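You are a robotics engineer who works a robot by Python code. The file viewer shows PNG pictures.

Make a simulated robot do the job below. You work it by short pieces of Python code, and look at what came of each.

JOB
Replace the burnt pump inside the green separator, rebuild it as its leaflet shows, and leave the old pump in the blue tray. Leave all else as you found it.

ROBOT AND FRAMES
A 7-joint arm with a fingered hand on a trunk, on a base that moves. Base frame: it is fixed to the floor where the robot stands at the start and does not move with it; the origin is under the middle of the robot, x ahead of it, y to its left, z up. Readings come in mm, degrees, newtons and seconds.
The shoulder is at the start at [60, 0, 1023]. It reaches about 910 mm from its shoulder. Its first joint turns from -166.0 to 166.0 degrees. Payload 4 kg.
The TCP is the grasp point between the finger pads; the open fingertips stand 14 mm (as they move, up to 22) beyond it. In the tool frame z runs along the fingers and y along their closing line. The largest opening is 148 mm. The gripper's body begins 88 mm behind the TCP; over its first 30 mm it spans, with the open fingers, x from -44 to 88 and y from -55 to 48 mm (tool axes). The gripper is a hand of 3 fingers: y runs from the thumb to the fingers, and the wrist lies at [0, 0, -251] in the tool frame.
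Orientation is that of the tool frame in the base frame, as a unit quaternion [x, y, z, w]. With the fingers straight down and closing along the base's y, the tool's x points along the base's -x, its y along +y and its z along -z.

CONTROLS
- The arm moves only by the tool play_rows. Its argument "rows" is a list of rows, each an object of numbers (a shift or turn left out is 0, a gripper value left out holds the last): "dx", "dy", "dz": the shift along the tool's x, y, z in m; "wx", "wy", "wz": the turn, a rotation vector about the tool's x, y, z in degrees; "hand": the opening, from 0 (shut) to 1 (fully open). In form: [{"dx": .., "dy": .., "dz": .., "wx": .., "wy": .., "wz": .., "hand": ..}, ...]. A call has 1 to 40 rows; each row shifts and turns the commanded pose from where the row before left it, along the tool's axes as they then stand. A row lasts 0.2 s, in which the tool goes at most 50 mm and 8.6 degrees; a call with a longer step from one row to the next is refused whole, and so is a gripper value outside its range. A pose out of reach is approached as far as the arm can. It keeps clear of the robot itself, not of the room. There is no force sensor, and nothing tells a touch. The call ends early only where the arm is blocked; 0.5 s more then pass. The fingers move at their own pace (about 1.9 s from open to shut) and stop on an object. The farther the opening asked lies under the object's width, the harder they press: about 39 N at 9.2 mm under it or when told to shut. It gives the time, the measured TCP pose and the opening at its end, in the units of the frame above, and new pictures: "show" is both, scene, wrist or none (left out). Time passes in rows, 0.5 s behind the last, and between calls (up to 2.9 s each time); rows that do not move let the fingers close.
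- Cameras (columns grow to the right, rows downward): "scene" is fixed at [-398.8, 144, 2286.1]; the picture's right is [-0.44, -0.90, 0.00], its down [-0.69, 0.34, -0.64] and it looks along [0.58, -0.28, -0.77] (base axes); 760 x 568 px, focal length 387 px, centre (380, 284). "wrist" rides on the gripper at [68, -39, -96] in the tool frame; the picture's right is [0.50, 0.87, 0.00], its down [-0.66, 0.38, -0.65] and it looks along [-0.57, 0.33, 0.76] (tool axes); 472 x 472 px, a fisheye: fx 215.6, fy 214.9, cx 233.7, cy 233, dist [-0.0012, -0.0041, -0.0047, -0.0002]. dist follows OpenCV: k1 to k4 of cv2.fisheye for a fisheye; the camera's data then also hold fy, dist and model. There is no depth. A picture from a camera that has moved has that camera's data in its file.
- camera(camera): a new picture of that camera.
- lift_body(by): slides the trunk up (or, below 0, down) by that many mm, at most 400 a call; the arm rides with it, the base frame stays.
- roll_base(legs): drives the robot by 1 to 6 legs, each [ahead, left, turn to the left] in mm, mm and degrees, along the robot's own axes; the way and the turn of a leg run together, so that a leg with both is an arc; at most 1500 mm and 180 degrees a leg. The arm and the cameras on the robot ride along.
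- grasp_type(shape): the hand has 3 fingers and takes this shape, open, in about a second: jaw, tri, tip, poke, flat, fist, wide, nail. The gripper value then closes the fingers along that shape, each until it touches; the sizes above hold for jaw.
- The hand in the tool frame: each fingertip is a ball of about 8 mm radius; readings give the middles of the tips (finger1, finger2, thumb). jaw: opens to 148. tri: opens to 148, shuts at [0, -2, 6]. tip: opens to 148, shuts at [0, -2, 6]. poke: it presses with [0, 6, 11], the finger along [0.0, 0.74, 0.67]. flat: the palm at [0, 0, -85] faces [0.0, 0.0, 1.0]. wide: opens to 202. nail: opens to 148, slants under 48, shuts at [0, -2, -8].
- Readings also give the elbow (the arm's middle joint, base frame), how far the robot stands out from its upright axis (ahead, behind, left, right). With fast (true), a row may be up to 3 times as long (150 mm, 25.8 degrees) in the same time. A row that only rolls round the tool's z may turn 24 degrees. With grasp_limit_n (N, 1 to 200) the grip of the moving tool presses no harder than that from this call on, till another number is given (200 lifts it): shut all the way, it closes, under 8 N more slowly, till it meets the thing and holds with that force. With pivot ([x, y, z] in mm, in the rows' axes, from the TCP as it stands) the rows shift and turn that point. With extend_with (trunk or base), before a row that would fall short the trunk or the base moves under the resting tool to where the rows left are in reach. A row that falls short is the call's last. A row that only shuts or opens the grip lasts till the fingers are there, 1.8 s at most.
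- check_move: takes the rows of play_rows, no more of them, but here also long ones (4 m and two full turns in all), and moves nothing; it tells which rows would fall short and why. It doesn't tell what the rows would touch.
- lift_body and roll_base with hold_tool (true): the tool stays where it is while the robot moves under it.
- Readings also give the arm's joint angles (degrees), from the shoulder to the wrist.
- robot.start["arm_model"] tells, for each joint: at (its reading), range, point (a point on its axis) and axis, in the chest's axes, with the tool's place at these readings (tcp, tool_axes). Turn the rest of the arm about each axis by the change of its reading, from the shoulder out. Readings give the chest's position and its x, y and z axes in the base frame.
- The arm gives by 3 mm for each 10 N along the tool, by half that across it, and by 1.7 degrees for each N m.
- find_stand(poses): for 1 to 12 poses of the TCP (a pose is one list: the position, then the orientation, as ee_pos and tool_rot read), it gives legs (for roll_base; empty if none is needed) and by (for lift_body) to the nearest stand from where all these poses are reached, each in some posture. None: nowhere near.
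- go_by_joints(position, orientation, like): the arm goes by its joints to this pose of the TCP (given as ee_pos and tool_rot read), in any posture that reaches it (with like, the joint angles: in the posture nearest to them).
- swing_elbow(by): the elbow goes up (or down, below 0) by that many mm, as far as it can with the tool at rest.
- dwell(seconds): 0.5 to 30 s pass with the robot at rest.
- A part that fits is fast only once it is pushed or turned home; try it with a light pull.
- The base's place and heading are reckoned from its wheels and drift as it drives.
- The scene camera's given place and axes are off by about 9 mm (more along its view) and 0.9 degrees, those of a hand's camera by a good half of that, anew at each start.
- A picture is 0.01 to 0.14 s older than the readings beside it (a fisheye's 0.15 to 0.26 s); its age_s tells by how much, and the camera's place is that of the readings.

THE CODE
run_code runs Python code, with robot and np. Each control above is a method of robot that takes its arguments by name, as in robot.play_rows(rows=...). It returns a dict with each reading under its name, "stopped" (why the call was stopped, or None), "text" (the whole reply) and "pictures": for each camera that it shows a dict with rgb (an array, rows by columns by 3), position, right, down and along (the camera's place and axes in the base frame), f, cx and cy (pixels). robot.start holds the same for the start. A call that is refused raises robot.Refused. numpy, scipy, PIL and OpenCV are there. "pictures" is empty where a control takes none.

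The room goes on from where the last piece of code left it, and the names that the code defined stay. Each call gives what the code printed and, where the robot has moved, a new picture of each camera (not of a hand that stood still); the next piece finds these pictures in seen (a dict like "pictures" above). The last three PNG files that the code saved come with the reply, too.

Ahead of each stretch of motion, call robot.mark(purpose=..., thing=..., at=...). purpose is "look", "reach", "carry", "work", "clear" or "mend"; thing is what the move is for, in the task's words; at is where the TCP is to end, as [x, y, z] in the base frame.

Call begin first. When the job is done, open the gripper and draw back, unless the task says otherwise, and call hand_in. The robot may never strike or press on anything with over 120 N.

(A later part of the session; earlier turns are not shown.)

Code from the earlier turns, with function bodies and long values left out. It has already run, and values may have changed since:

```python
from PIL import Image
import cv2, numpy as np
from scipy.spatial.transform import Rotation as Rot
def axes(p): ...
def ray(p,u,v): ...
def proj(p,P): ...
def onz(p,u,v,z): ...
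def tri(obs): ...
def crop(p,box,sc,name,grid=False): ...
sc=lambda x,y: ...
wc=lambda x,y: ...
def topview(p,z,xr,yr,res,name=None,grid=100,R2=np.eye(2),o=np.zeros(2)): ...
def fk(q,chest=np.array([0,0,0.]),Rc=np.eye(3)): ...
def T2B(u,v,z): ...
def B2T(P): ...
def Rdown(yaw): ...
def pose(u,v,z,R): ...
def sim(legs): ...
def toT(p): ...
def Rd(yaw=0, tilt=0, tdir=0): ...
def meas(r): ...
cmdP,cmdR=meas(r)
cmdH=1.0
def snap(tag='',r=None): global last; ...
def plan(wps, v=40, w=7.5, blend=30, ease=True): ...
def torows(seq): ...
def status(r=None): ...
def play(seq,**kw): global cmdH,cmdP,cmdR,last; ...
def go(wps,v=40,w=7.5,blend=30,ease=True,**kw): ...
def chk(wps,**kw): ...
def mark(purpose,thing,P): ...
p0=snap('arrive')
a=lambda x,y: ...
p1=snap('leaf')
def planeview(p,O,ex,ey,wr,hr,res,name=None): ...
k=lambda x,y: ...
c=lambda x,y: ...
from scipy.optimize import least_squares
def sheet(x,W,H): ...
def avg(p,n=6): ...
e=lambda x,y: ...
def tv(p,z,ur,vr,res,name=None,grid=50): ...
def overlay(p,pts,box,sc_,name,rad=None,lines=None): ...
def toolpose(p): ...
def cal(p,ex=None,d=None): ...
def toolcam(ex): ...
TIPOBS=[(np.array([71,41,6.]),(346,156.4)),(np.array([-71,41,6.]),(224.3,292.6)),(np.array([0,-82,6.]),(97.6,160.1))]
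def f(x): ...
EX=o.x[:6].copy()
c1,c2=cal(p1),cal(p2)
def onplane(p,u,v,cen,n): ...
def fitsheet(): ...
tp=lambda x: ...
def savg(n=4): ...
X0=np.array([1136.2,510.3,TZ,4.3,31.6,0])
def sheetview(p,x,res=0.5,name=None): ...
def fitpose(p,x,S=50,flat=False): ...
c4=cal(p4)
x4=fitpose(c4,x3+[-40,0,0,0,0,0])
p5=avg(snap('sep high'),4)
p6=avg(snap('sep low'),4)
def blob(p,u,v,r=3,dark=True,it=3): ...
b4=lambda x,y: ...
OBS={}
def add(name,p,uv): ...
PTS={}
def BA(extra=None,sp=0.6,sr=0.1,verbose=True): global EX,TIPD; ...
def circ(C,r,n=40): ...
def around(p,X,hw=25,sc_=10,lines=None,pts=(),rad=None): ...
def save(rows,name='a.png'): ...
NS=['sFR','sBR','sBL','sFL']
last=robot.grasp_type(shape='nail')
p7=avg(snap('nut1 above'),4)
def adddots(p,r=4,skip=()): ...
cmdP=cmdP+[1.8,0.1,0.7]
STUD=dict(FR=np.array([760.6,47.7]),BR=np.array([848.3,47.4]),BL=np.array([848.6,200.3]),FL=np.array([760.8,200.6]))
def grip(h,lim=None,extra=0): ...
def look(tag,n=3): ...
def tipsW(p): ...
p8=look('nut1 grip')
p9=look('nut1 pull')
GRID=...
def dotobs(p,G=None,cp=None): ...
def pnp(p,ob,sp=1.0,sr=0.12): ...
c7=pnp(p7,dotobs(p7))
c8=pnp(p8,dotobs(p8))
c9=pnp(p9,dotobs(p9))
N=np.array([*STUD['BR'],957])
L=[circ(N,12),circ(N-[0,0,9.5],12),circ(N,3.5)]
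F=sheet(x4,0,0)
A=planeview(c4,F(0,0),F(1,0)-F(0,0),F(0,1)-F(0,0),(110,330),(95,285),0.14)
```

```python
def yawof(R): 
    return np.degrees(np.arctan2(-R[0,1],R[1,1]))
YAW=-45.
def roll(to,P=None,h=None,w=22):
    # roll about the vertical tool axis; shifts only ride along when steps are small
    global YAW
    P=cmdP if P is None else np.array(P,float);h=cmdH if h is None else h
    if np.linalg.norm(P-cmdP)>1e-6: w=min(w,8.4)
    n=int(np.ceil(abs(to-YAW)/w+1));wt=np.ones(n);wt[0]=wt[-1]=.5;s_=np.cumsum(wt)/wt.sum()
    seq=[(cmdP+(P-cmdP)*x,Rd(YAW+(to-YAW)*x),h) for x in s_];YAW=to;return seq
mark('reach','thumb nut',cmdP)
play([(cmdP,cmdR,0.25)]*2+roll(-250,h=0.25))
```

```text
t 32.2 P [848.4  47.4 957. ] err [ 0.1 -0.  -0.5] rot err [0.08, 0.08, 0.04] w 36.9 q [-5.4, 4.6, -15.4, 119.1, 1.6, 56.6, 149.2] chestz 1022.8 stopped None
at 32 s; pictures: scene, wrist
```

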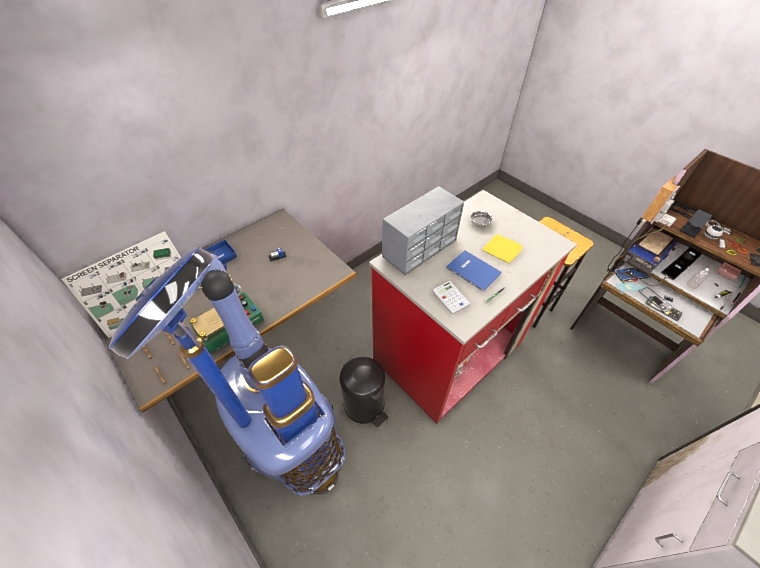

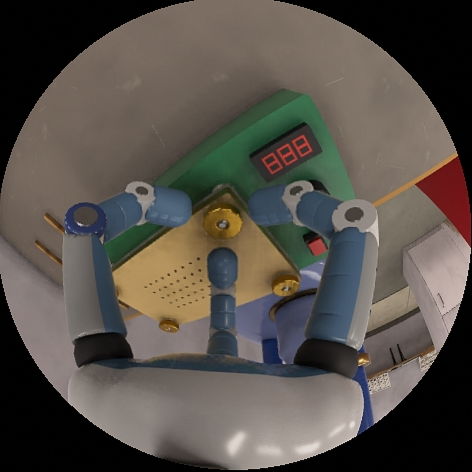

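```python
p10=look('nut1 wound');print(adddots(p10),adddots(p8),adddots(p9))
c10=cal(p10)
print(last['fingertips'])
save([around(c10,N,40,10,lines=L),around(c10,PTS['d24'],100,4,pts=list(GRID.values()))])
```

```text
5 15 15
[[22.6, 12.4, -8.2], [-23.2, 13.3, -8.3], [0.1, -26.1, -9.0]]
at 32 s; pictures: a.png
```

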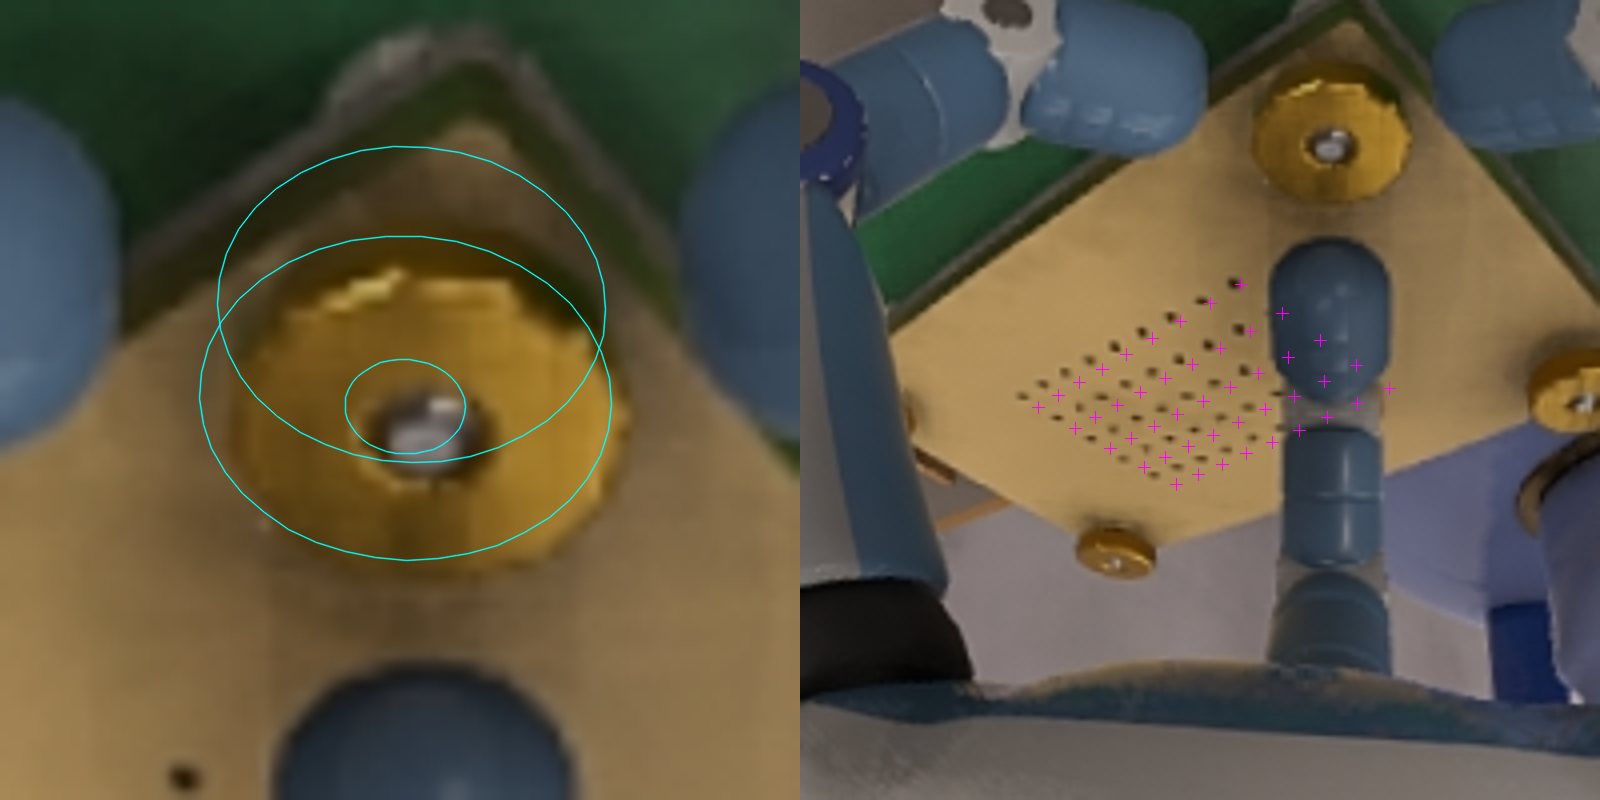

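```python
for n in OBS: OBS[n]=[o for o in OBS[n] if o[0] is not p10]
src=np.array([proj(c10,GRID[k_]) for k_ in [(4,0),(4,8),(0,8)]]);dst=src+np.array([(-1.3,-0.3),(-4,-2.8),(-5.3,-2.3)])
Aff=cv2.getAffineTransform(src.astype(np.float32),dst.astype(np.float32))
for i,j in [(4,0),(4,2),(4,4),(4,6),(4,8),(2,2),(2,4),(2,6),(2,8),(0,4),(0,6),(0,8)]:
    uv0=Aff@np.r_[proj(c10,GRID[i,j]),1];uv=blob(p10,*uv0,r=2);print(i,j,np.round(uv-uv0,1),end=' ')
    if np.hypot(*(uv-uv0))<1.6: add(f'd{i}{j}',p10,uv)
u0,v0=np.round(proj(c10,N)).astype(int)-40
add('sBR',p10,(u0+421/10-.5,v0+441/10-.5))
u0,v0=np.round(proj(c10,PTS['d24'])).astype(int)-100
add('sFL',p10,(u0+(1116-800)/4-.5,v0+564/4-.5));add('sFR',p10,(u0+(1584-800)/4-.5,v0+404/4-.5))
u0,v0=np.round(proj(c9,N)).astype(int)-26
add('sBR',p9,(u0+(1306-1040)/10-.5,v0+255/10-.5))
add('sBL',p7,blob(p7,*proj(c7,PTS['sBL']),r=2,dark=False))
print()
o=BA()
for n in NS+['d00','d08','d40','d48','d24','scr','trayc','cvFR','cvBR']: print(n,PTS[n],[np.round(proj(cal(p),PTS[n])-[u,v],1).tolist() for p,u,v in OBS[n]])
for p in (p6,p7,p8,p9,p10): print(p['tag'],cal(p)['P'],cal(p)['P']-p['cP'])
```

```text
4 0 [-0.5  0.3] 4 2 [-0.1  0. ] 4 4 [0.1 0.1] 4 6 [-0.1 -0.2] 4 8 [0.3 0. ] 2 2 [-0.5  0.4] 2 4 [-0.2  0.2] 2 6 [-0.1  0.1] 2 8 [0.1 0.3] 0 4 [-0.4  0.2] 0 6 [-0.2  0.6] 0 8 [-0.2  0.2] 
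EX [6.84, 3.33, -3.4, -0.38, 0.62, 0.1, 1.23, 0.36] sd [0.47, 1.29, 1.69, 0.13, 0.16, 0.15, 0.69, 1.88] rms 1.5699536304560697
arrive [-1.32, 0.57, -0.42, -0.03, 0.04, 0.06]
sep high [1.28, -0.34, -0.15, -0.04, -0.15, -0.04]
sep low [0.17, 0.76, 0.15, 0.01, 0.02, -0.02]
nut1 above [0.25, -0.49, 0.0, 0.0, -0.01, -0.05]
nut1 grip [-0.57, 0.42, 0.23, 0.01, 0.01, 0.0]
nut1 pull [0.0, -0.77, -0.34, 0.0, 0.01, -0.1]
nut1 wound [0.22, -0.19, 0.73, 0.03, 0.0, 2.8]
leaf [-0.11, 0.06, -0.13, 0.02, 0.01, -0.01]
sFR [759.4  48.1 958.2] [[0.3, 0.1], [0.3, 0.1], [0.2, 0.3], [0.0, -0.1], [0.7, -0.1]]
sBR [846.5  47.6 958.4] [[0.2, 0.3], [-0.2, -0.0], [-0.2, -0.0], [-0.0, -0.1], [-0.4, -0.1], [-0.2, -0.0]]
sBL [848.  201.6 954.6] [[0.1, -0.0], [0.0, -0.1], [0.0, -0.4], [-0.1, 0.5]]
sFL [759.7 201.3 957.2] [[-0.0, 0.2], [0.2, 0.0], [0.5, -0.0]]
d00 [781.1  88.6 948.3] [[0.1, -0.0], [0.1, 0.0], [-0.0, 0.1], [-0.0, 0.0], [-0.0, 0.0], [0.0, -0.1]]
d08 [781.4 160.4 947.8] [[0.0, -0.1], [-0.0, 0.1], [0.2, 0.0], [-0.0, 0.0], [-0.0, 0.0], [0.0, 0.0], [0.3, 0.1]]
d40 [825.4  88.4 948.4] [[0.1, 0.2], [0.0, 0.1], [-0.2, -0.1], [-0.0, 0.1], [-0.0, 0.0], [-0.0, -0.2], [-0.2, -0.0]]
d48 [825.8 160.1 948. ] [[-0.1, 0.4], [0.1, 0.1], [-0.1, -0.0], [0.0, -0.1], [-0.0, -0.1], [-0.0, -0.0], [-0.1, -0.0]]
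d24 [803.5 124.3 948.2] [[-0.0, -0.1], [-0.1, -0.0], [0.0, -0.0], [0.1, -0.0], [0.0, 0.0], [-0.0, 0.1], [0.0, -0.0]]
scr [970.9  66.1 848.4] [[-0.0, 0.1], [-0.1, 0.2], [0.0, -0.2]]
trayc [1174.    -0.5  848.6] [[-0.3, 0.1], [-0.0, 1.3], [0.2, -0.8]]
cvFR [728.7 -38.  921.5] [[-0.0, -0.0], [0.2, -0.0], [-0.1, -0.0]]
cvBR [876.2 -37.8 922.5] [[0.2, -0.1], [-0.1, 0.2], [0.0, -0.0]]
sep low [ 851.2  118.8 1026.5] [ 1.2 -1.2  1.5]
nut1 above [851.1  46.9 978.9] [ 2.4 -0.1  0.9]
nut1 grip [847.8  47.1 948.8] [-0.5 -0.3 -0.7]
nut1 pull [848.5  47.1 954.2] [ 0.2 -0.3 -3.3]
nut1 wound [849.   47.  957.4] [ 0.7 -0.4 -0.1]
at 32 s; pictures: none, as the robot has not moved
```

```python
def settle():
    global last
    last=robot.dwell(seconds=0.5)
settle();p11=look('nut1 wound2');c11=cal(p11);print(p11['age_s'],p10['age_s'])
print(np.abs(p11['rgb'].astype(int)-p10['rgb']).mean())
save([around(c11,N,40,10,lines=L),around(c11,PTS['d24'],100,4,pts=[PTS[n] for n in PTS if n[0]=='d'])])
```

```text
0.233 0.224
5.760331382265632
at 33 s; pictures: scene, wrist, a.png
```

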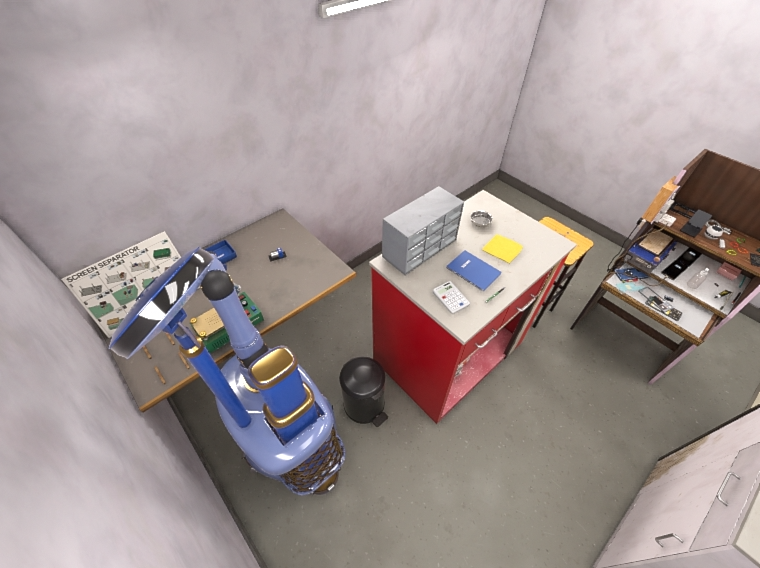

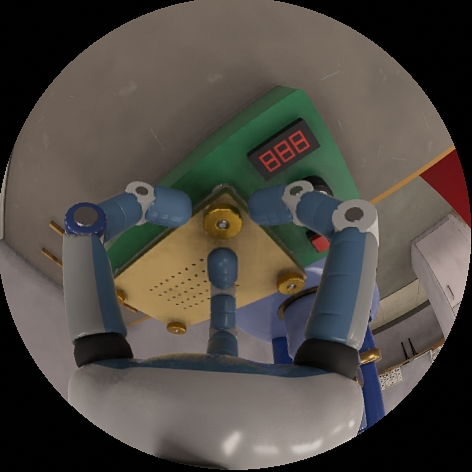

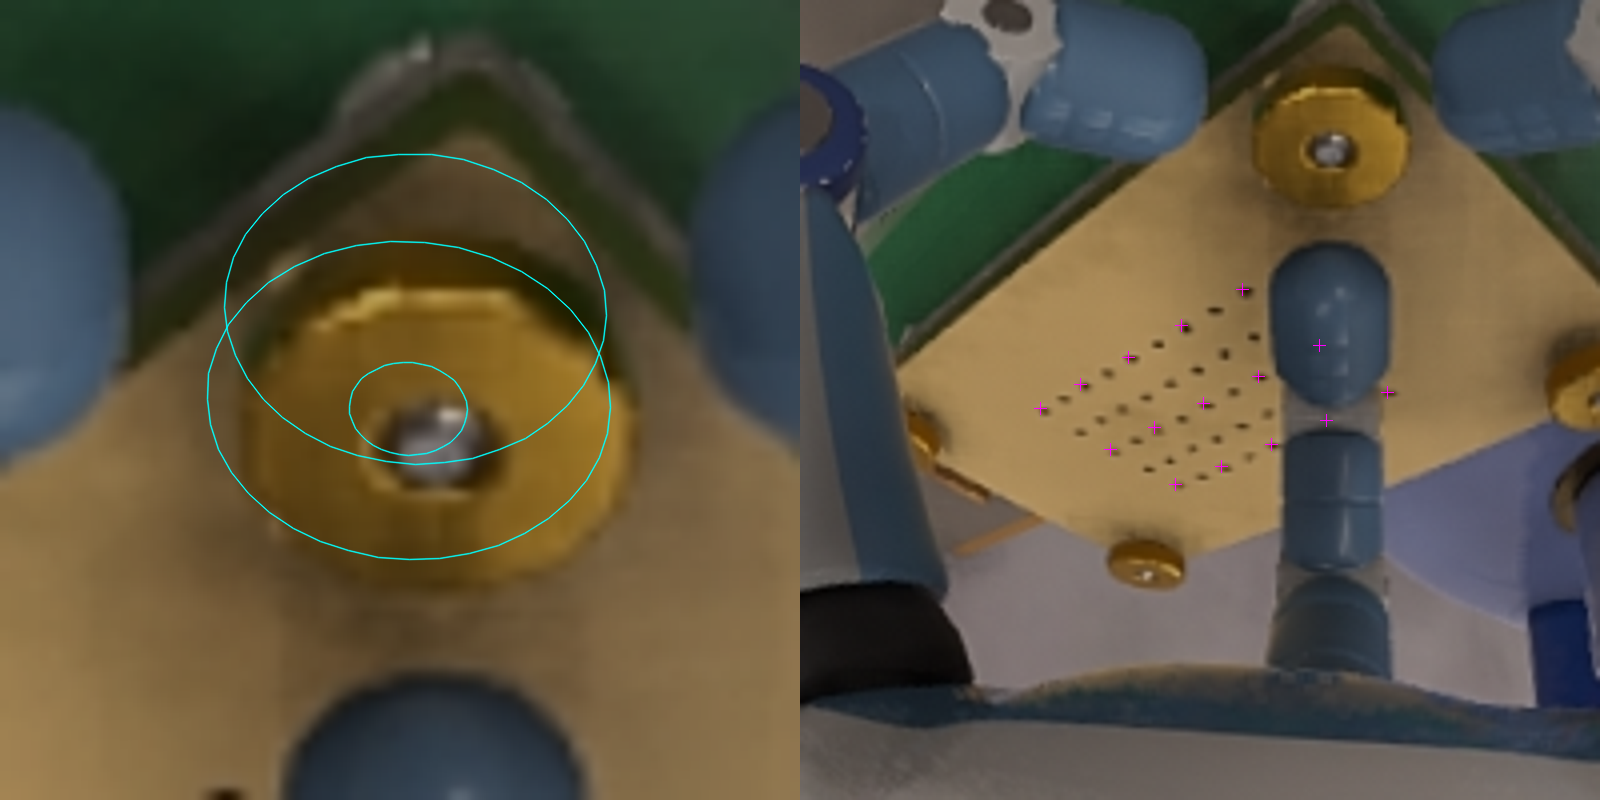

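```python
for n in OBS: OBS[n]=[o for o in OBS[n] if o[0] is not p10]
for i,j in [(4,0),(4,2),(4,4),(4,6),(4,8),(2,2),(2,4),(2,6),(2,8),(0,4),(0,6),(0,8)]:
    uv0=proj(c11,PTS[f'd{i}{j}'])+[.3,.3];uv=blob(p11,*uv0,r=2)
    if np.hypot(*(uv-uv0))<1.6: add(f'd{i}{j}',p11,uv)
u0,v0=np.round(proj(c11,N)).astype(int)-40
add('sBR',p11,(u0+432/10-.5,v0+451/10-.5))
u0,v0=np.round(proj(c11,PTS['d24'])).astype(int)-100
add('sFL',p11,(u0+(1147-800)/4-.5,v0+575/4-.5))
import inspect
def BA(extra=None,verbose=True):
    global EX,TIPD
    pics=[]
    for l in OBS.values():
        for p,_,_ in l:
            if not any(p is q for q in pics): pics.append(p)
    names=[n for n,l in OBS.items() if len(l)>=2]
    X0=[tri([(cal(p),u,v) for p,u,v in OBS[n]])[0] for n in names]
    by=[np.array([(i,u,v,0.25 if n[0]=='d' else (0.4 if n[0]=='s' and n[1] in 'FB' else 1.0)) for i,n in enumerate(names) for q,u,v in OBS[n] if q is p]).reshape(-1,4) for p in pics];npi=len(pics)
    SG=np.array([[p.get('sp',0.55)]*3+[p.get('sr',0.08)]*3 for p in pics])
    def f(x):
        ex=x[:6];D=x[8:8+6*npi].reshape(-1,6);X=x[8+6*npi:].reshape(-1,3)
        res=[ex[:3]/5,ex[3:]/0.6,x[6:8]/1.5,(D/SG).ravel()];tc=toolcam(ex)
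        for t,uv in TIPOBS:
            rad=np.array([t[0],t[1],0]);rad/=np.linalg.norm(rad);res.append((proj(tc,t+rad*x[6]+[0,0,x[7]])-uv)/0.7)
        for p,d,b in zip(pics,D,by): res.append(((proj(cal(p,ex,d),X[b[:,0].astype(int)])-b[:,1:3])/b[:,3:]).ravel())
        if extra: res.append(extra(dict(zip(names,X)),ex))
        return np.concatenate(res)
    o=least_squares(f,np.concatenate([EX,[0,0],np.zeros(6*npi),np.ravel(X0)]),loss='soft_l1',f_scale=2)
    EX=o.x[:6].copy();TIPD=o.x[6:8]
    for p,d in zip(pics,o.x[8:8+6*npi].reshape(-1,6)): p['d']=d.copy()
    PTS.update(dict(zip(names,o.x[8+6*npi:].reshape(-1,3))));C=np.linalg.inv(o.jac.T@o.jac)
    if verbose:
        print('EX',np.round(o.x[:8],2).tolist(),'sd',np.round(np.sqrt(np.diag(C))[:8],2).tolist(),'rms',np.sqrt(np.mean(o.fun**2)))
        for p in pics: print(p['tag'],np.round(p['d'],2).tolist(),cal(p)['P']-p['cP'])
    return o
for p in (p5,p1): p['sp']=3;p['sr']=0.4
p0['sp']=1.5;p0['sr']=0.15
o=BA()
for n in NS+['d00','d08','d40','d48','d24','scr','trayc','cvFR','cvBR']: print(n,PTS[n],[np.round(proj(cal(p),PTS[n])-[u,v],1).tolist() for p,u,v in OBS[n]])
```

```text
EX [6.7, 3.4, -3.46, -0.35, 0.55, 0.21, 1.23, 0.33] sd [0.52, 1.04, 1.52, 0.14, 0.19, 0.16, 0.73, 1.46] rms 0.3826294298948758
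arrive [-1.35, 1.33, -0.76, -0.02, 0.01, 0.07] [-0.6  1.8 -0.5]
sep high [0.71, -0.64, -1.38, -0.1, -0.4, 0.02] [ 2.5 -1.  -0.4]
sep low [0.27, 0.37, -0.29, 0.0, -0.01, 0.04] [ 1.3 -1.6  1. ]
nut1 above [0.24, -0.41, 0.01, -0.01, -0.01, 0.01] [ 2.4 -0.   0.9]
nut1 grip [-0.61, 0.5, 0.41, 0.01, 0.0, 0.03] [-0.6 -0.2 -0.5]
nut1 pull [-0.0, -0.66, -0.22, 0.0, 0.0, -0.04] [ 0.2 -0.2 -3.2]
nut1 wound2 [0.21, -0.01, 0.28, 0.02, 0.01, -0.04] [ 0.3 -0.2  0. ]
leaf [-0.97, 0.25, -0.75, 0.08, 0.05, -0.09] [-0.5 -0.  -0.7]
sFR [759.3  48.  958.7] [[0.1, -0.0], [0.1, 0.0], [0.1, 0.2], [-0.1, -0.1]]
sBR [846.2  47.6 958.8] [[0.2, 0.3], [-0.0, 0.1], [0.0, 0.1], [0.2, -0.1], [-0.0, -0.0], [0.2, -0.1]]
sBL [847.5 200.5 955.6] [[0.1, -0.0], [0.1, -0.0], [-0.0, -0.4], [-0.1, 0.5]]
sFL [759.7 200.3 958. ] [[-0.0, 0.1], [-0.0, -0.1], [-0.1, -0.0]]
d00 [781.   88.5 949.1] [[0.0, -0.0], [0.1, 0.0], [-0.0, 0.0], [0.0, 0.0], [-0.0, 0.0], [0.0, -0.1]]
d08 [781.3 159.7 948.8] [[-0.0, -0.1], [-0.0, 0.1], [0.2, -0.0], [-0.1, 0.0], [-0.1, 0.0], [-0.0, -0.0], [-0.0, 0.2]]
d40 [825.1  88.2 949.1] [[0.1, 0.2], [0.0, 0.1], [-0.1, -0.1], [-0.0, 0.1], [-0.0, 0.0], [-0.0, -0.2], [-0.0, -0.0]]
d48 [825.4 159.3 949. ] [[-0.1, 0.4], [0.1, 0.1], [-0.1, 0.0], [0.0, -0.1], [0.0, -0.1], [-0.0, 0.0], [-0.0, -0.0]]
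d24 [803.2 123.9 949. ] [[-0.0, -0.1], [-0.1, -0.1], [0.0, -0.0], [0.0, -0.0], [0.0, 0.0], [-0.0, 0.1], [-0.1, 0.0]]
scr [970.   65.7 849.3] [[-0.1, 0.1], [-0.1, -0.0], [0.0, -0.1]]
trayc [1172.4   -0.6  848.2] [[-0.0, -0.2], [0.1, 0.6], [-0.0, -0.2]]
cvFR [728.7 -37.4 922.2] [[-0.1, 0.1], [0.0, -0.1], [-0.0, -0.1]]
cvBR [875.5 -37.5 923.2] [[0.1, -0.1], [-0.1, 0.2], [0.1, 0.0]]
at 33 s; pictures: none, as the robot has not moved
```

```python
STUD=dict(FR=np.array([759.3,47.9]),BR=np.array([846.5,47.6]),BL=np.array([847.1,200.1]),FL=np.array([759.7,200.3]))
PZ=949.
def mkgrid():
    return {(i,j):np.array([*(PTS['d24']+(i-2)/4*((PTS['d40']+PTS['d44']+PTS['d48'])-(PTS['d00']+PTS['d04']+PTS['d08']))/3+(j-4)/8*((PTS['d08']+PTS['d28']+PTS['d48'])-(PTS['d00']+PTS['d20']+PTS['d40']))/3)[:2],PZ]) for i in range(5) for j in range(9)}
GRID=mkgrid()
def still(n=1): return [(cmdP,cmdR,cmdH)]*n
def pad(seq,n=1): return seq+[seq[-1]]*n
mark('reach','thumb nut',[*STUD['BR'],950])
seq=plan([([*STUD['BR'],950],)],v=5);play(seq+[(seq[-1][0],seq[-1][1],0)],grasp_limit_n=25);print(last['fingertips'])
mark('work','thumb nut',cmdP)
play(pad(roll(-160,w=12)));print(last['fingertips'])
p12=look('nut1 turned 90');c12=cal(p12)
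N=np.array([*STUD['BR'],958]);L=[circ(N,11.5),circ(N-[0,0,9],11.5),circ(N,3.5)]
save([around(c12,N,36,10,lines=L),around(c12,N,36,10)])
```

```text
t 34.9 P [845.7  46.6 950.1] err [-0.8 -1.   0.1] rot err [0.16, 0.01, 0.3] w 20.9 q [-5.4, 4.8, -15.3, 120.3, 1.6, 55.2, 148.7] chestz 1022.7 stopped None
[[13.7, 8.9, -8.9], [-14.6, 9.2, -8.9], [0.6, -18.7, -9.5]]
t 37.1 P [846.7  47.1 949.3] err [ 0.2 -0.5 -0.7] rot err [0.0, 0.0, 0.19] w 19.7 q [-0.7, 4.8, -10.3, 120.1, 1.0, 55.2, 59.6] chestz 1022.8 stopped None
[[13.7, 8.9, -8.9], [-14.6, 9.2, -8.9], [0.6, -18.7, -9.5]]
at 37 s; pictures: scene, wrist, a.png
```

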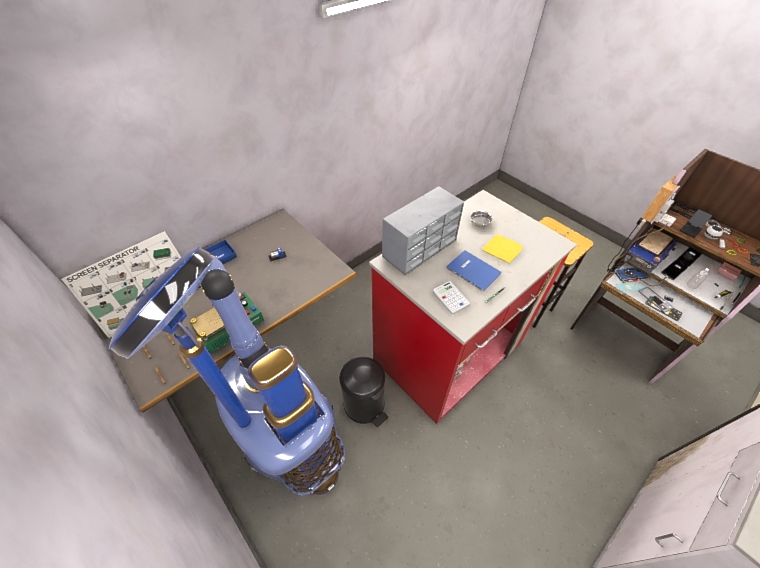

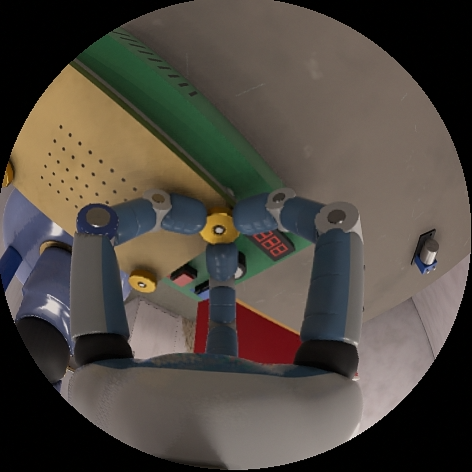

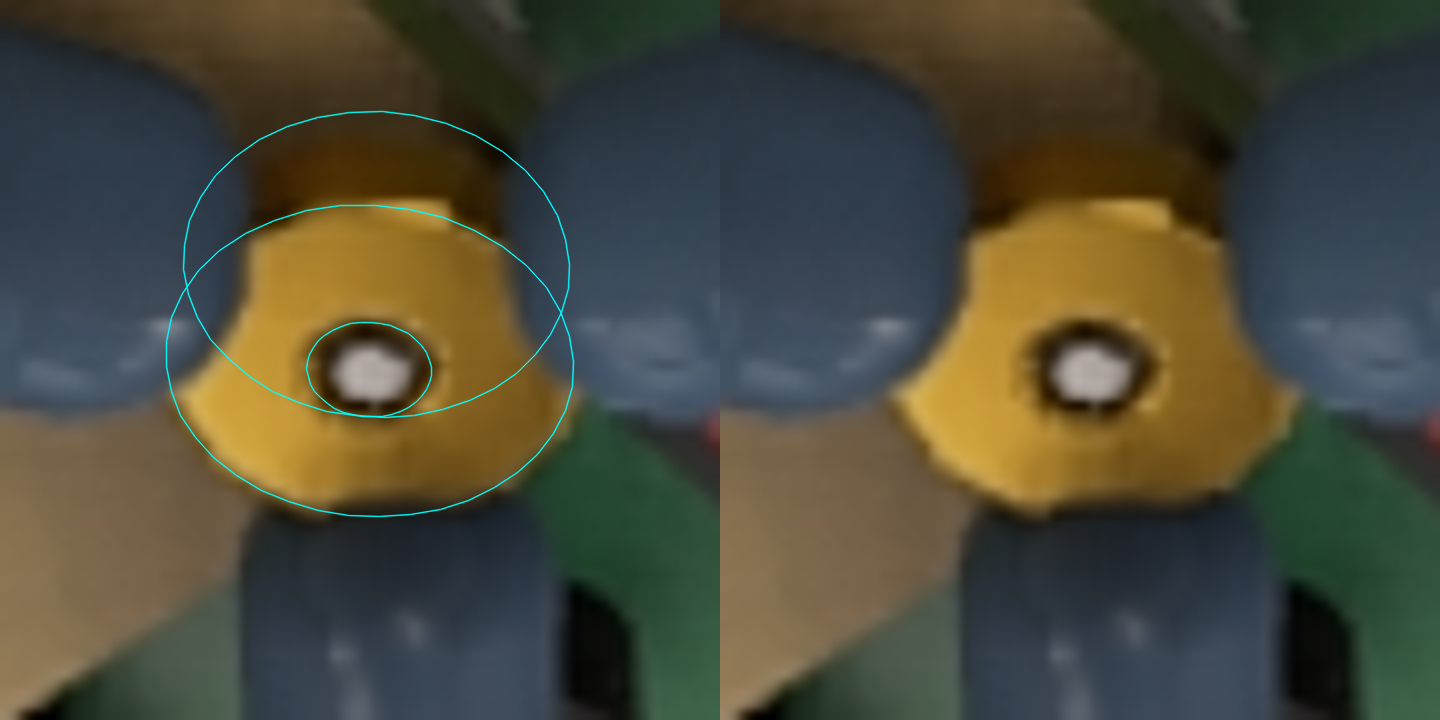

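```python
mark('work','thumb nut',cmdP+[0,0,1.5])
cP=cmdP.copy();seq=roll(-45,w=16);seq=[(cP+[0,0,1.5*(i+1)/len(seq)],R_,h) for i,(P_,R_,h) in enumerate(seq)]
def rollz(to,dz=0,w=16):
    # alternate nothing: small rise rides with rows under 8.6 deg only
    return roll(to,P=cmdP+[0,0,dz],w=w)
try:
    play(pad(seq))
except robot.Refused as e_:
    print(e_)
print(last['fingertips'])
```

```text
t 39.6 P [846.3  47.9 950.6] err [-0.2  0.3 -0.9] rot err [0.04, -0.16, 0.59] w 19.7 q [5.1, 4.6, -4.1, 120.2, 0.5, 55.2, -55.1] chestz 1022.8 stopped None
[[15.0, 8.5, -8.7], [-14.6, 9.2, -8.9], [0.6, -18.7, -9.5]]
at 40 s; pictures: scene, wrist
```

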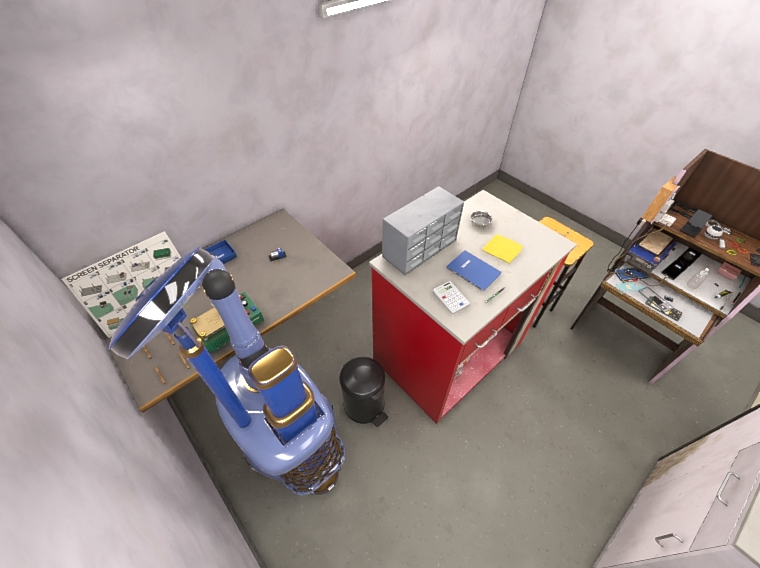

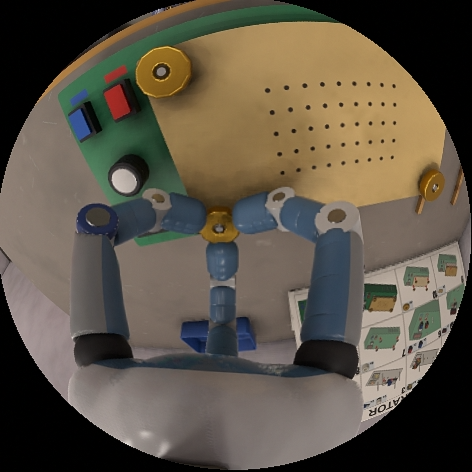

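```python
p13=look('nut1 turned 205');c13=pnp(p13,dotobs(p13));c8=pnp(p8,dotobs(p8))
save([[around(c_,N,24,14,lines=L) for c_ in (c8,c13)],[around(c_,N,24,14) for c_ in (c8,c13)]])
```

```text
nut1 turned 205 45 d [-0.11, -0.06, 0.76, 0.04, -0.03, -0.07] P [846.27, 47.91, 951.29] -cmd [-0.23, 0.31, -0.21] rot [0.09, -0.14, 0.52] med 0.11
nut1 grip 45 d [-0.6, 0.48, 0.41, 0.01, 0.0, 0.03] P [847.73, 47.19, 948.98] -cmd [-0.57, -0.21, -0.52] rot [-0.12, -0.11, 0.18] med 0.1
at 40 s; pictures: a.png
```

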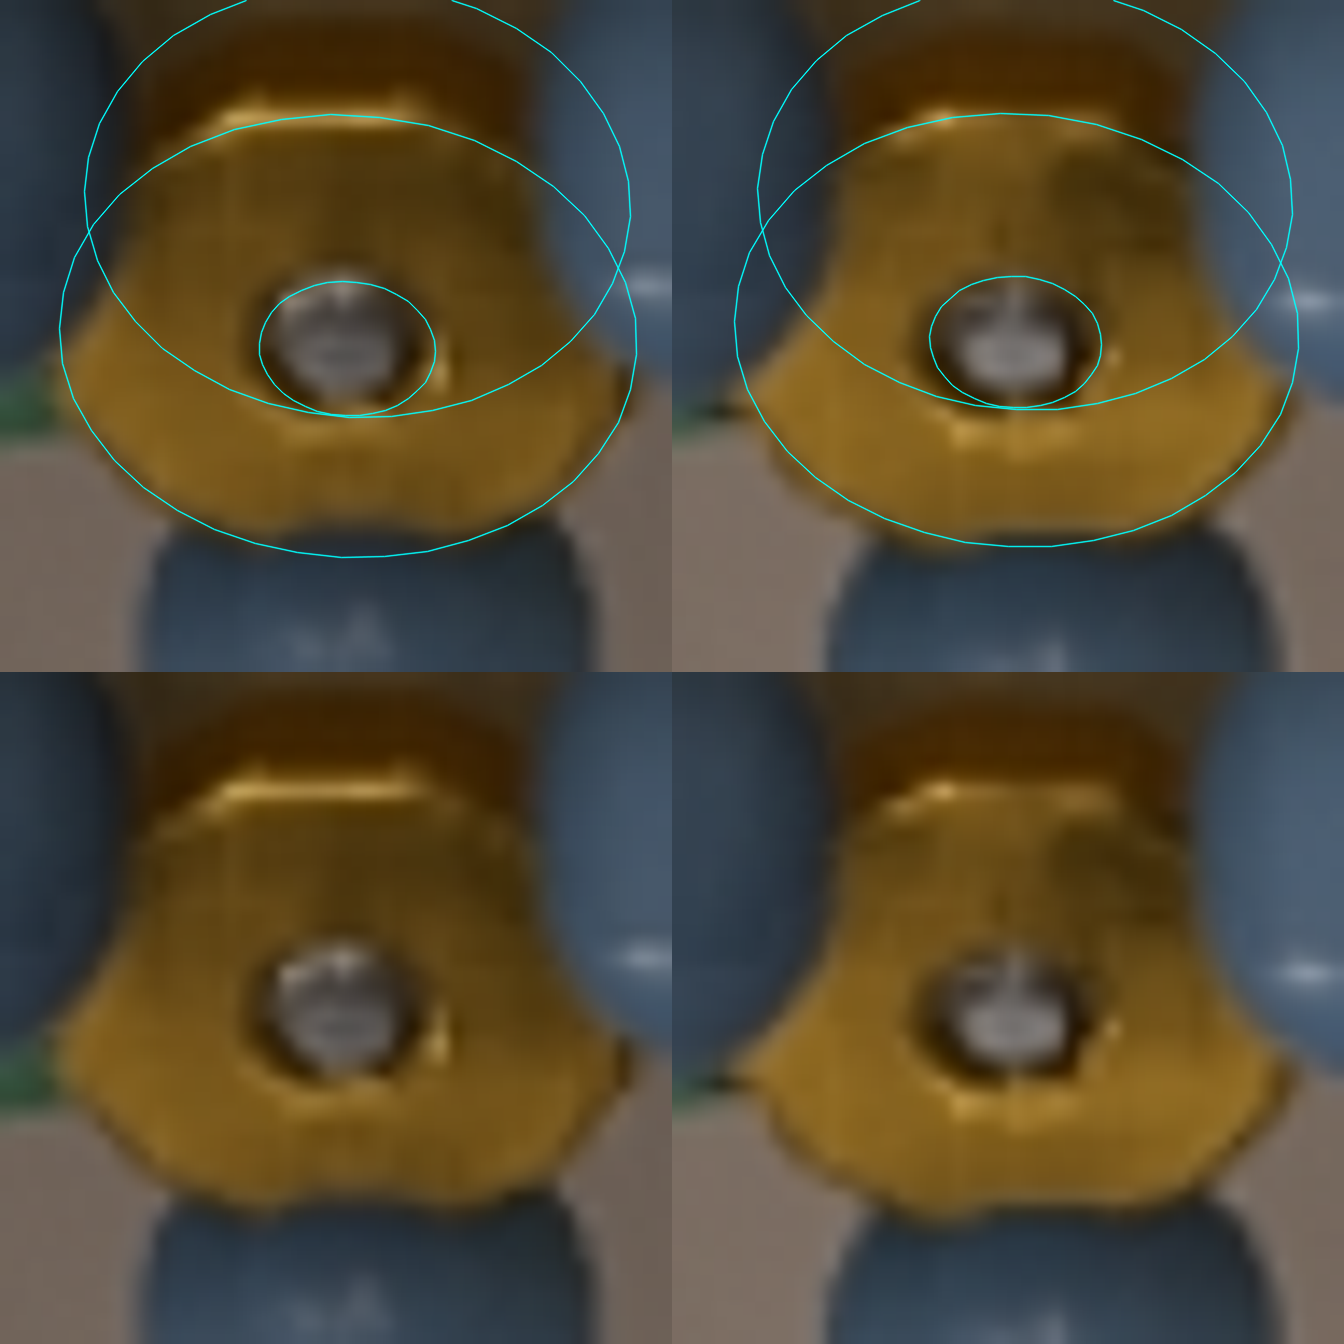

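```python
def screw(to,dz=0,w=20,h=None):
    global YAW
    h=cmdH if h is None else h
    n=int(np.ceil(abs(to-YAW)/w+1));wt=np.ones(n);wt[0]=wt[-1]=.5;s_=np.cumsum(wt)/wt.sum()
    seq=[(cmdP+np.array([0,0,dz])*x,Rd(YAW+(to-YAW)*x),h) for x in s_];YAW=to;return seq
mark('work','thumb nut',cmdP+[0,0,3.5])
seq=screw(60,0.5);seq+=[(seq[-1][0]+[0,0,d],seq[-1][1],0) for d in (1.5,3,3)]
play(seq);print(last['fingertips'])
p14=look('nut1 turned 310');c14=cal(p14)
save([around(c14,N,30,12,lines=L),around(c14,N,30,12)])
```

```text
t 41.7 P [846.3  47.3 950.8] err [-0.2 -0.3 -4.2] rot err [-0.15, 0.06, 0.33] w 18.5 q [10.2, 4.3, 1.3, 120.3, -0.4, 55.3, -159.2] chestz 1022.7 stopped None
[[13.8, 8.9, -8.6], [-14.8, 8.8, -7.5], [0.3, -16.9, -9.3]]
at 42 s; pictures: scene, wrist, a.png
```

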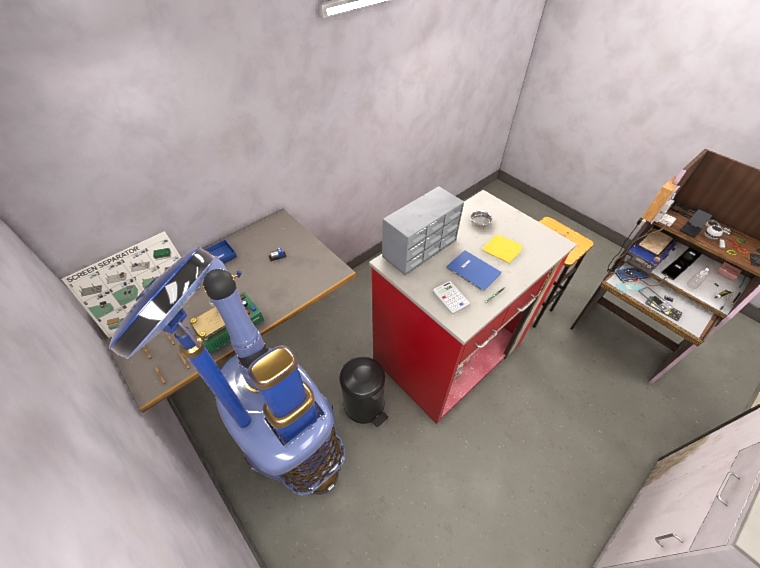

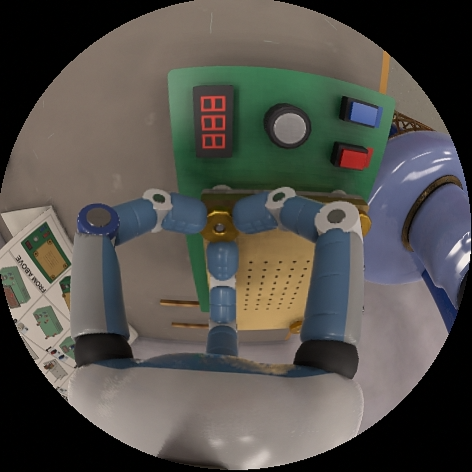

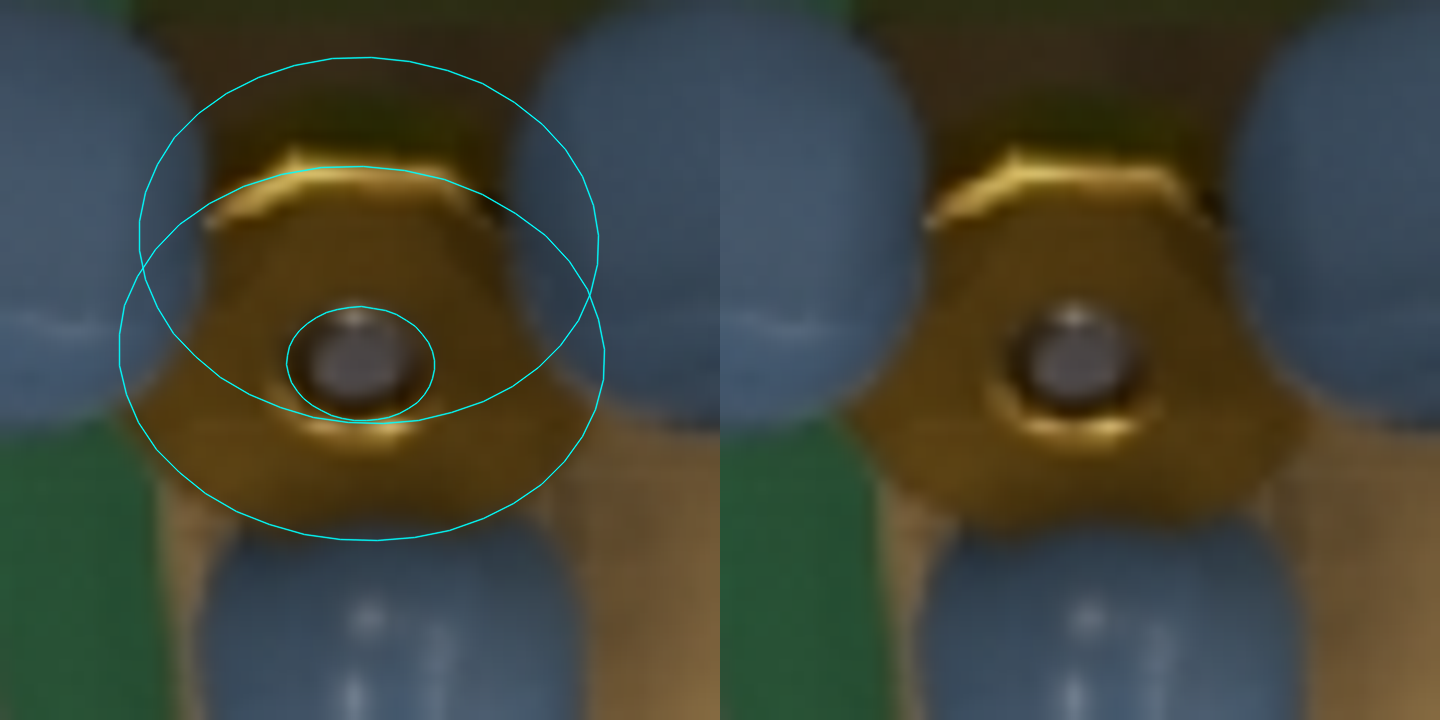

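```python
def stroke(key,z0,a0=-262,a1=62,dz=2.0,open_=0.2,lim=25):
    global cmdP,cmdH
    P=np.array([*STUD[key],z0])
    mark('work','thumb nut',P+[0,0,dz])
    seq=[(cmdP*0.5+P*0.5,cmdR,open_),(P,cmdR,open_)]
    keep=cmdP.copy();cmdP=P.copy();seq+=screw(a0,0,23,open_);seq+=[(P,seq[-1][1],0)]
    seq+=screw(a1,dz,23,0);cmdP=keep
    play(pad(seq),grasp_limit_n=lim);print(last['fingertips'])
def nutview(tag,key,name='a.png'):
    p=look(tag);c_=cal(p);N=np.array([*STUD[key],958]);L=[circ(N,11.5),circ(N-[0,0,9],11.5),circ(N,3.5)]
    save([around(c_,N,30,10,lines=L),around(c_,N,30,10)],name);return p
stroke('BR',951,dz=3)
p15=nutview('nut1 634','BR')
```

```text
t 49.9 P [846.6  46.7 953.4] err [ 0.1 -0.9 -0.6] rot err [-0.15, 0.06, 0.37] w 17.4 q [10.6, 4.5, 1.7, 119.9, -0.3, 55.6, -161.3] chestz 1022.8 stopped None
[[16.7, 9.2, -7.9], [-14.8, 8.8, -7.5], [0.4, -16.0, -7.9]]
at 50 s; pictures: scene, wrist, a.png
```

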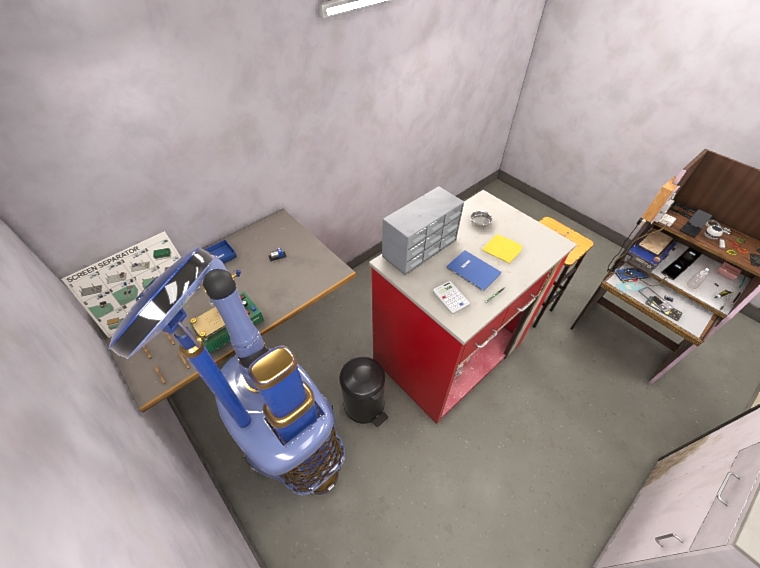

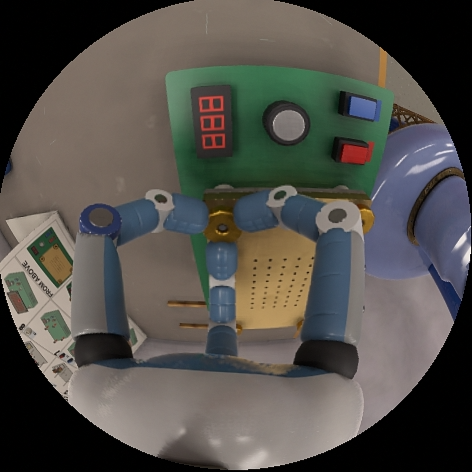

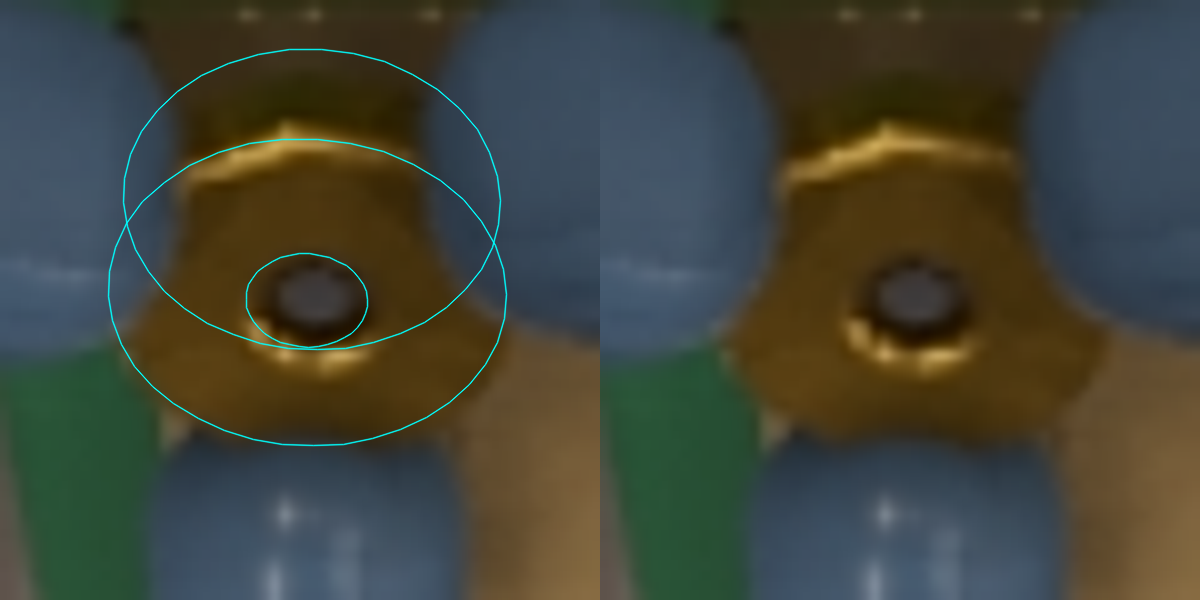

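```python
def patch(c_,C,hw=17,res=0.085,circles=()):
    im=topview(c_,C[2],(C[0]-hw,C[0]+hw),(C[1]-hw,C[1]+hw),res,None,0)
    n=int(round(2*hw/res));im=np.ascontiguousarray(cv2.resize(im,(n,n)))
    im=(255*(im/255.)**0.7).astype(np.uint8)
    for r_ in circles: cv2.circle(im,(n//2,n//2),int(r_/res),(0,255,255),1,cv2.LINE_AA)
    cv2.putText(im,c_['tag'],(3,14),0,0.5,(255,255,255),1);return im
for p in (p12,p14,p15):
    ob=dotobs(p)
    if len(ob)>5: pnp(p,ob)
ps_=[p7,p8,p9,p11,p12,p13,p14,p15]
ims=[patch(cal(p),np.array([*STUD['BR'],958.5]),circles=(2,)) for p in ps_]
save([ims[:4],ims[4:]])
save([patch(cal(p),np.array([*STUD['FR'],958.5])) for p in (p6,p7,p8,p13)],'b.png')
```

```text
nut1 turned 90 22 d [-0.23, 0.43, 1.11, 0.01, -0.04, -1.8] P [846.64, 47.66, 950.65] -cmd [0.14, 0.06, 0.65] rot [-0.05, 0.0, -1.66] med 0.15
nut1 turned 310 26 d [-0.65, 0.37, 0.65, 0.03, -0.02, 0.07] P [845.92, 47.99, 951.64] -cmd [-0.58, 0.39, -3.36] rot [-0.09, 0.01, 0.41] med 0.3
at 50 s; pictures: a.png, b.png
```

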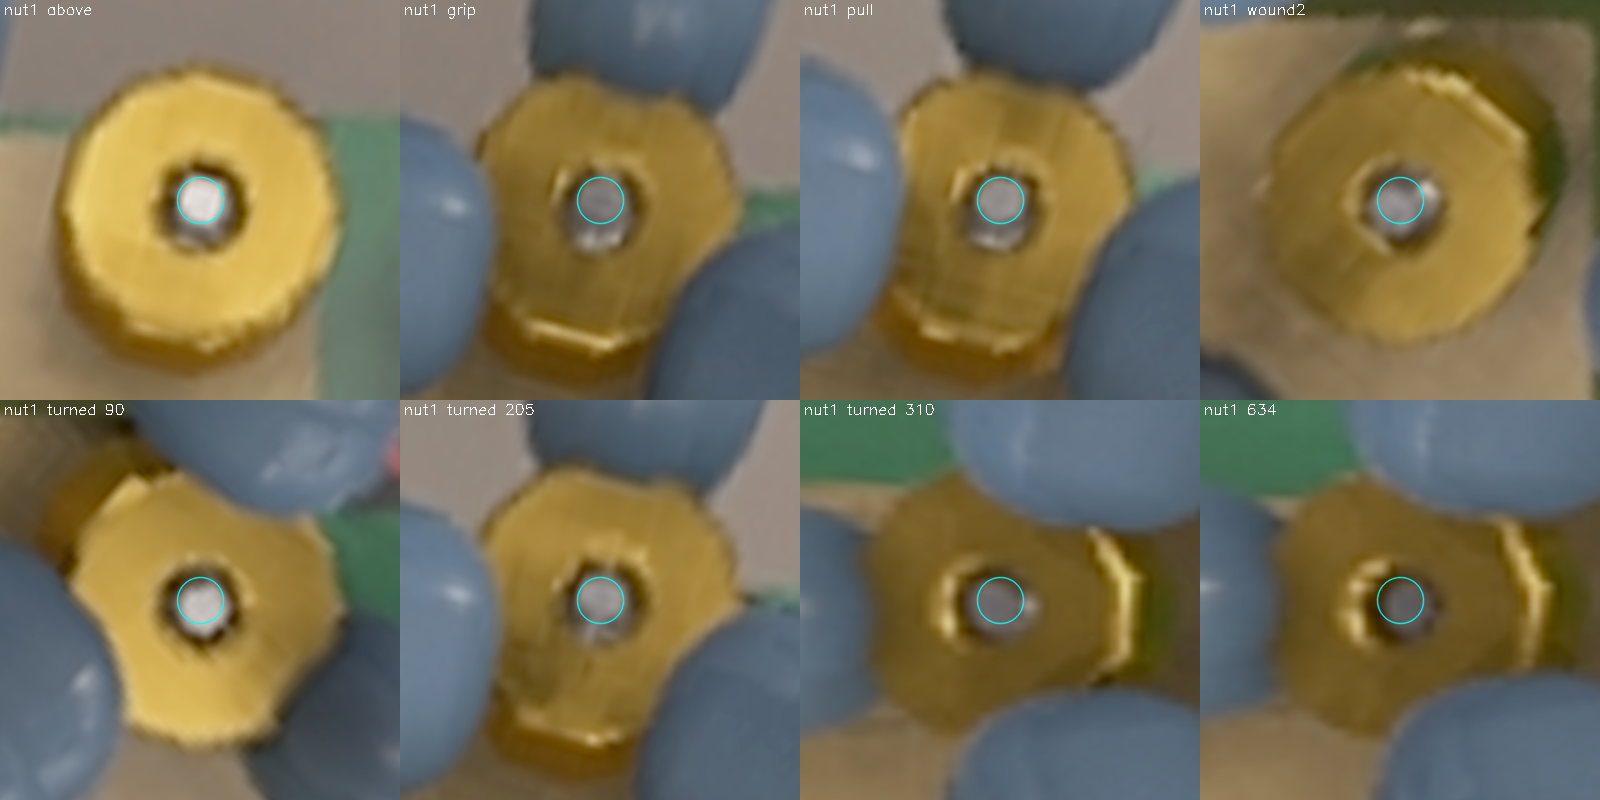

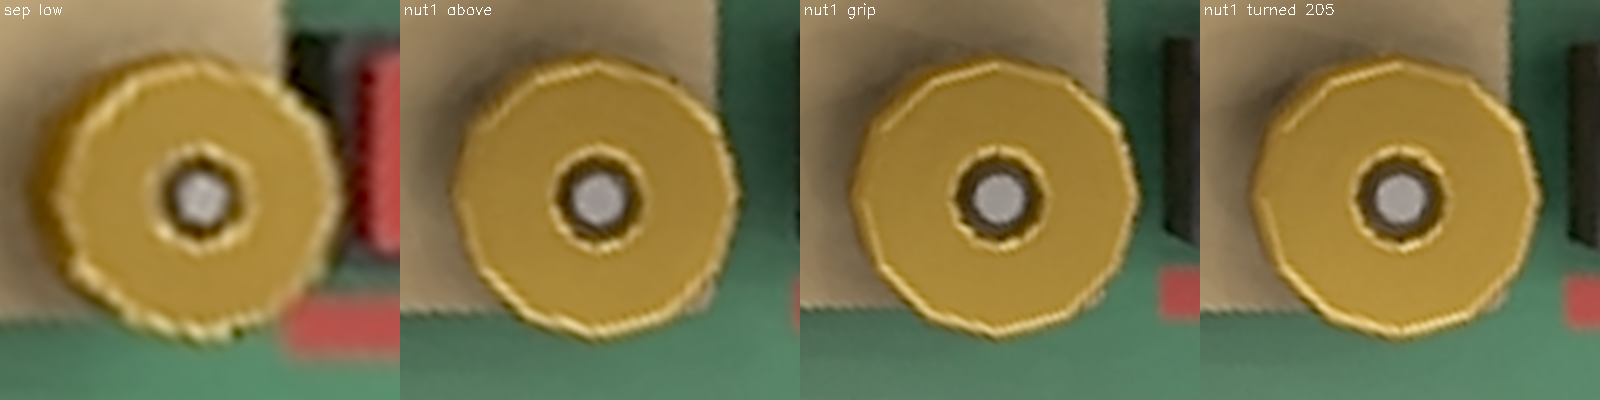

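```python
p16=look('nut1 634b',6);ob=dotobs(p16);print(len(ob));c16=pnp(p16,ob)
C_=np.array([*STUD['BR'],958.5])
save([[patch(cal(p),C_,hw=15,res=0.05,circles=(2,)) for p in (p14,p16)],[around(cal(p),C_,25,12) for p in (p14,p16)]])
```

```text
2
nut1 634b 2 d [-2.23, 0.36, 2.02, 0.02, 0.03, 0.01] P [845.2, 46.84, 954.67] -cmd [-1.3, -0.76, 0.67] rot [-0.09, 0.11, 0.38] med 0.35
at 50 s; pictures: a.png
```

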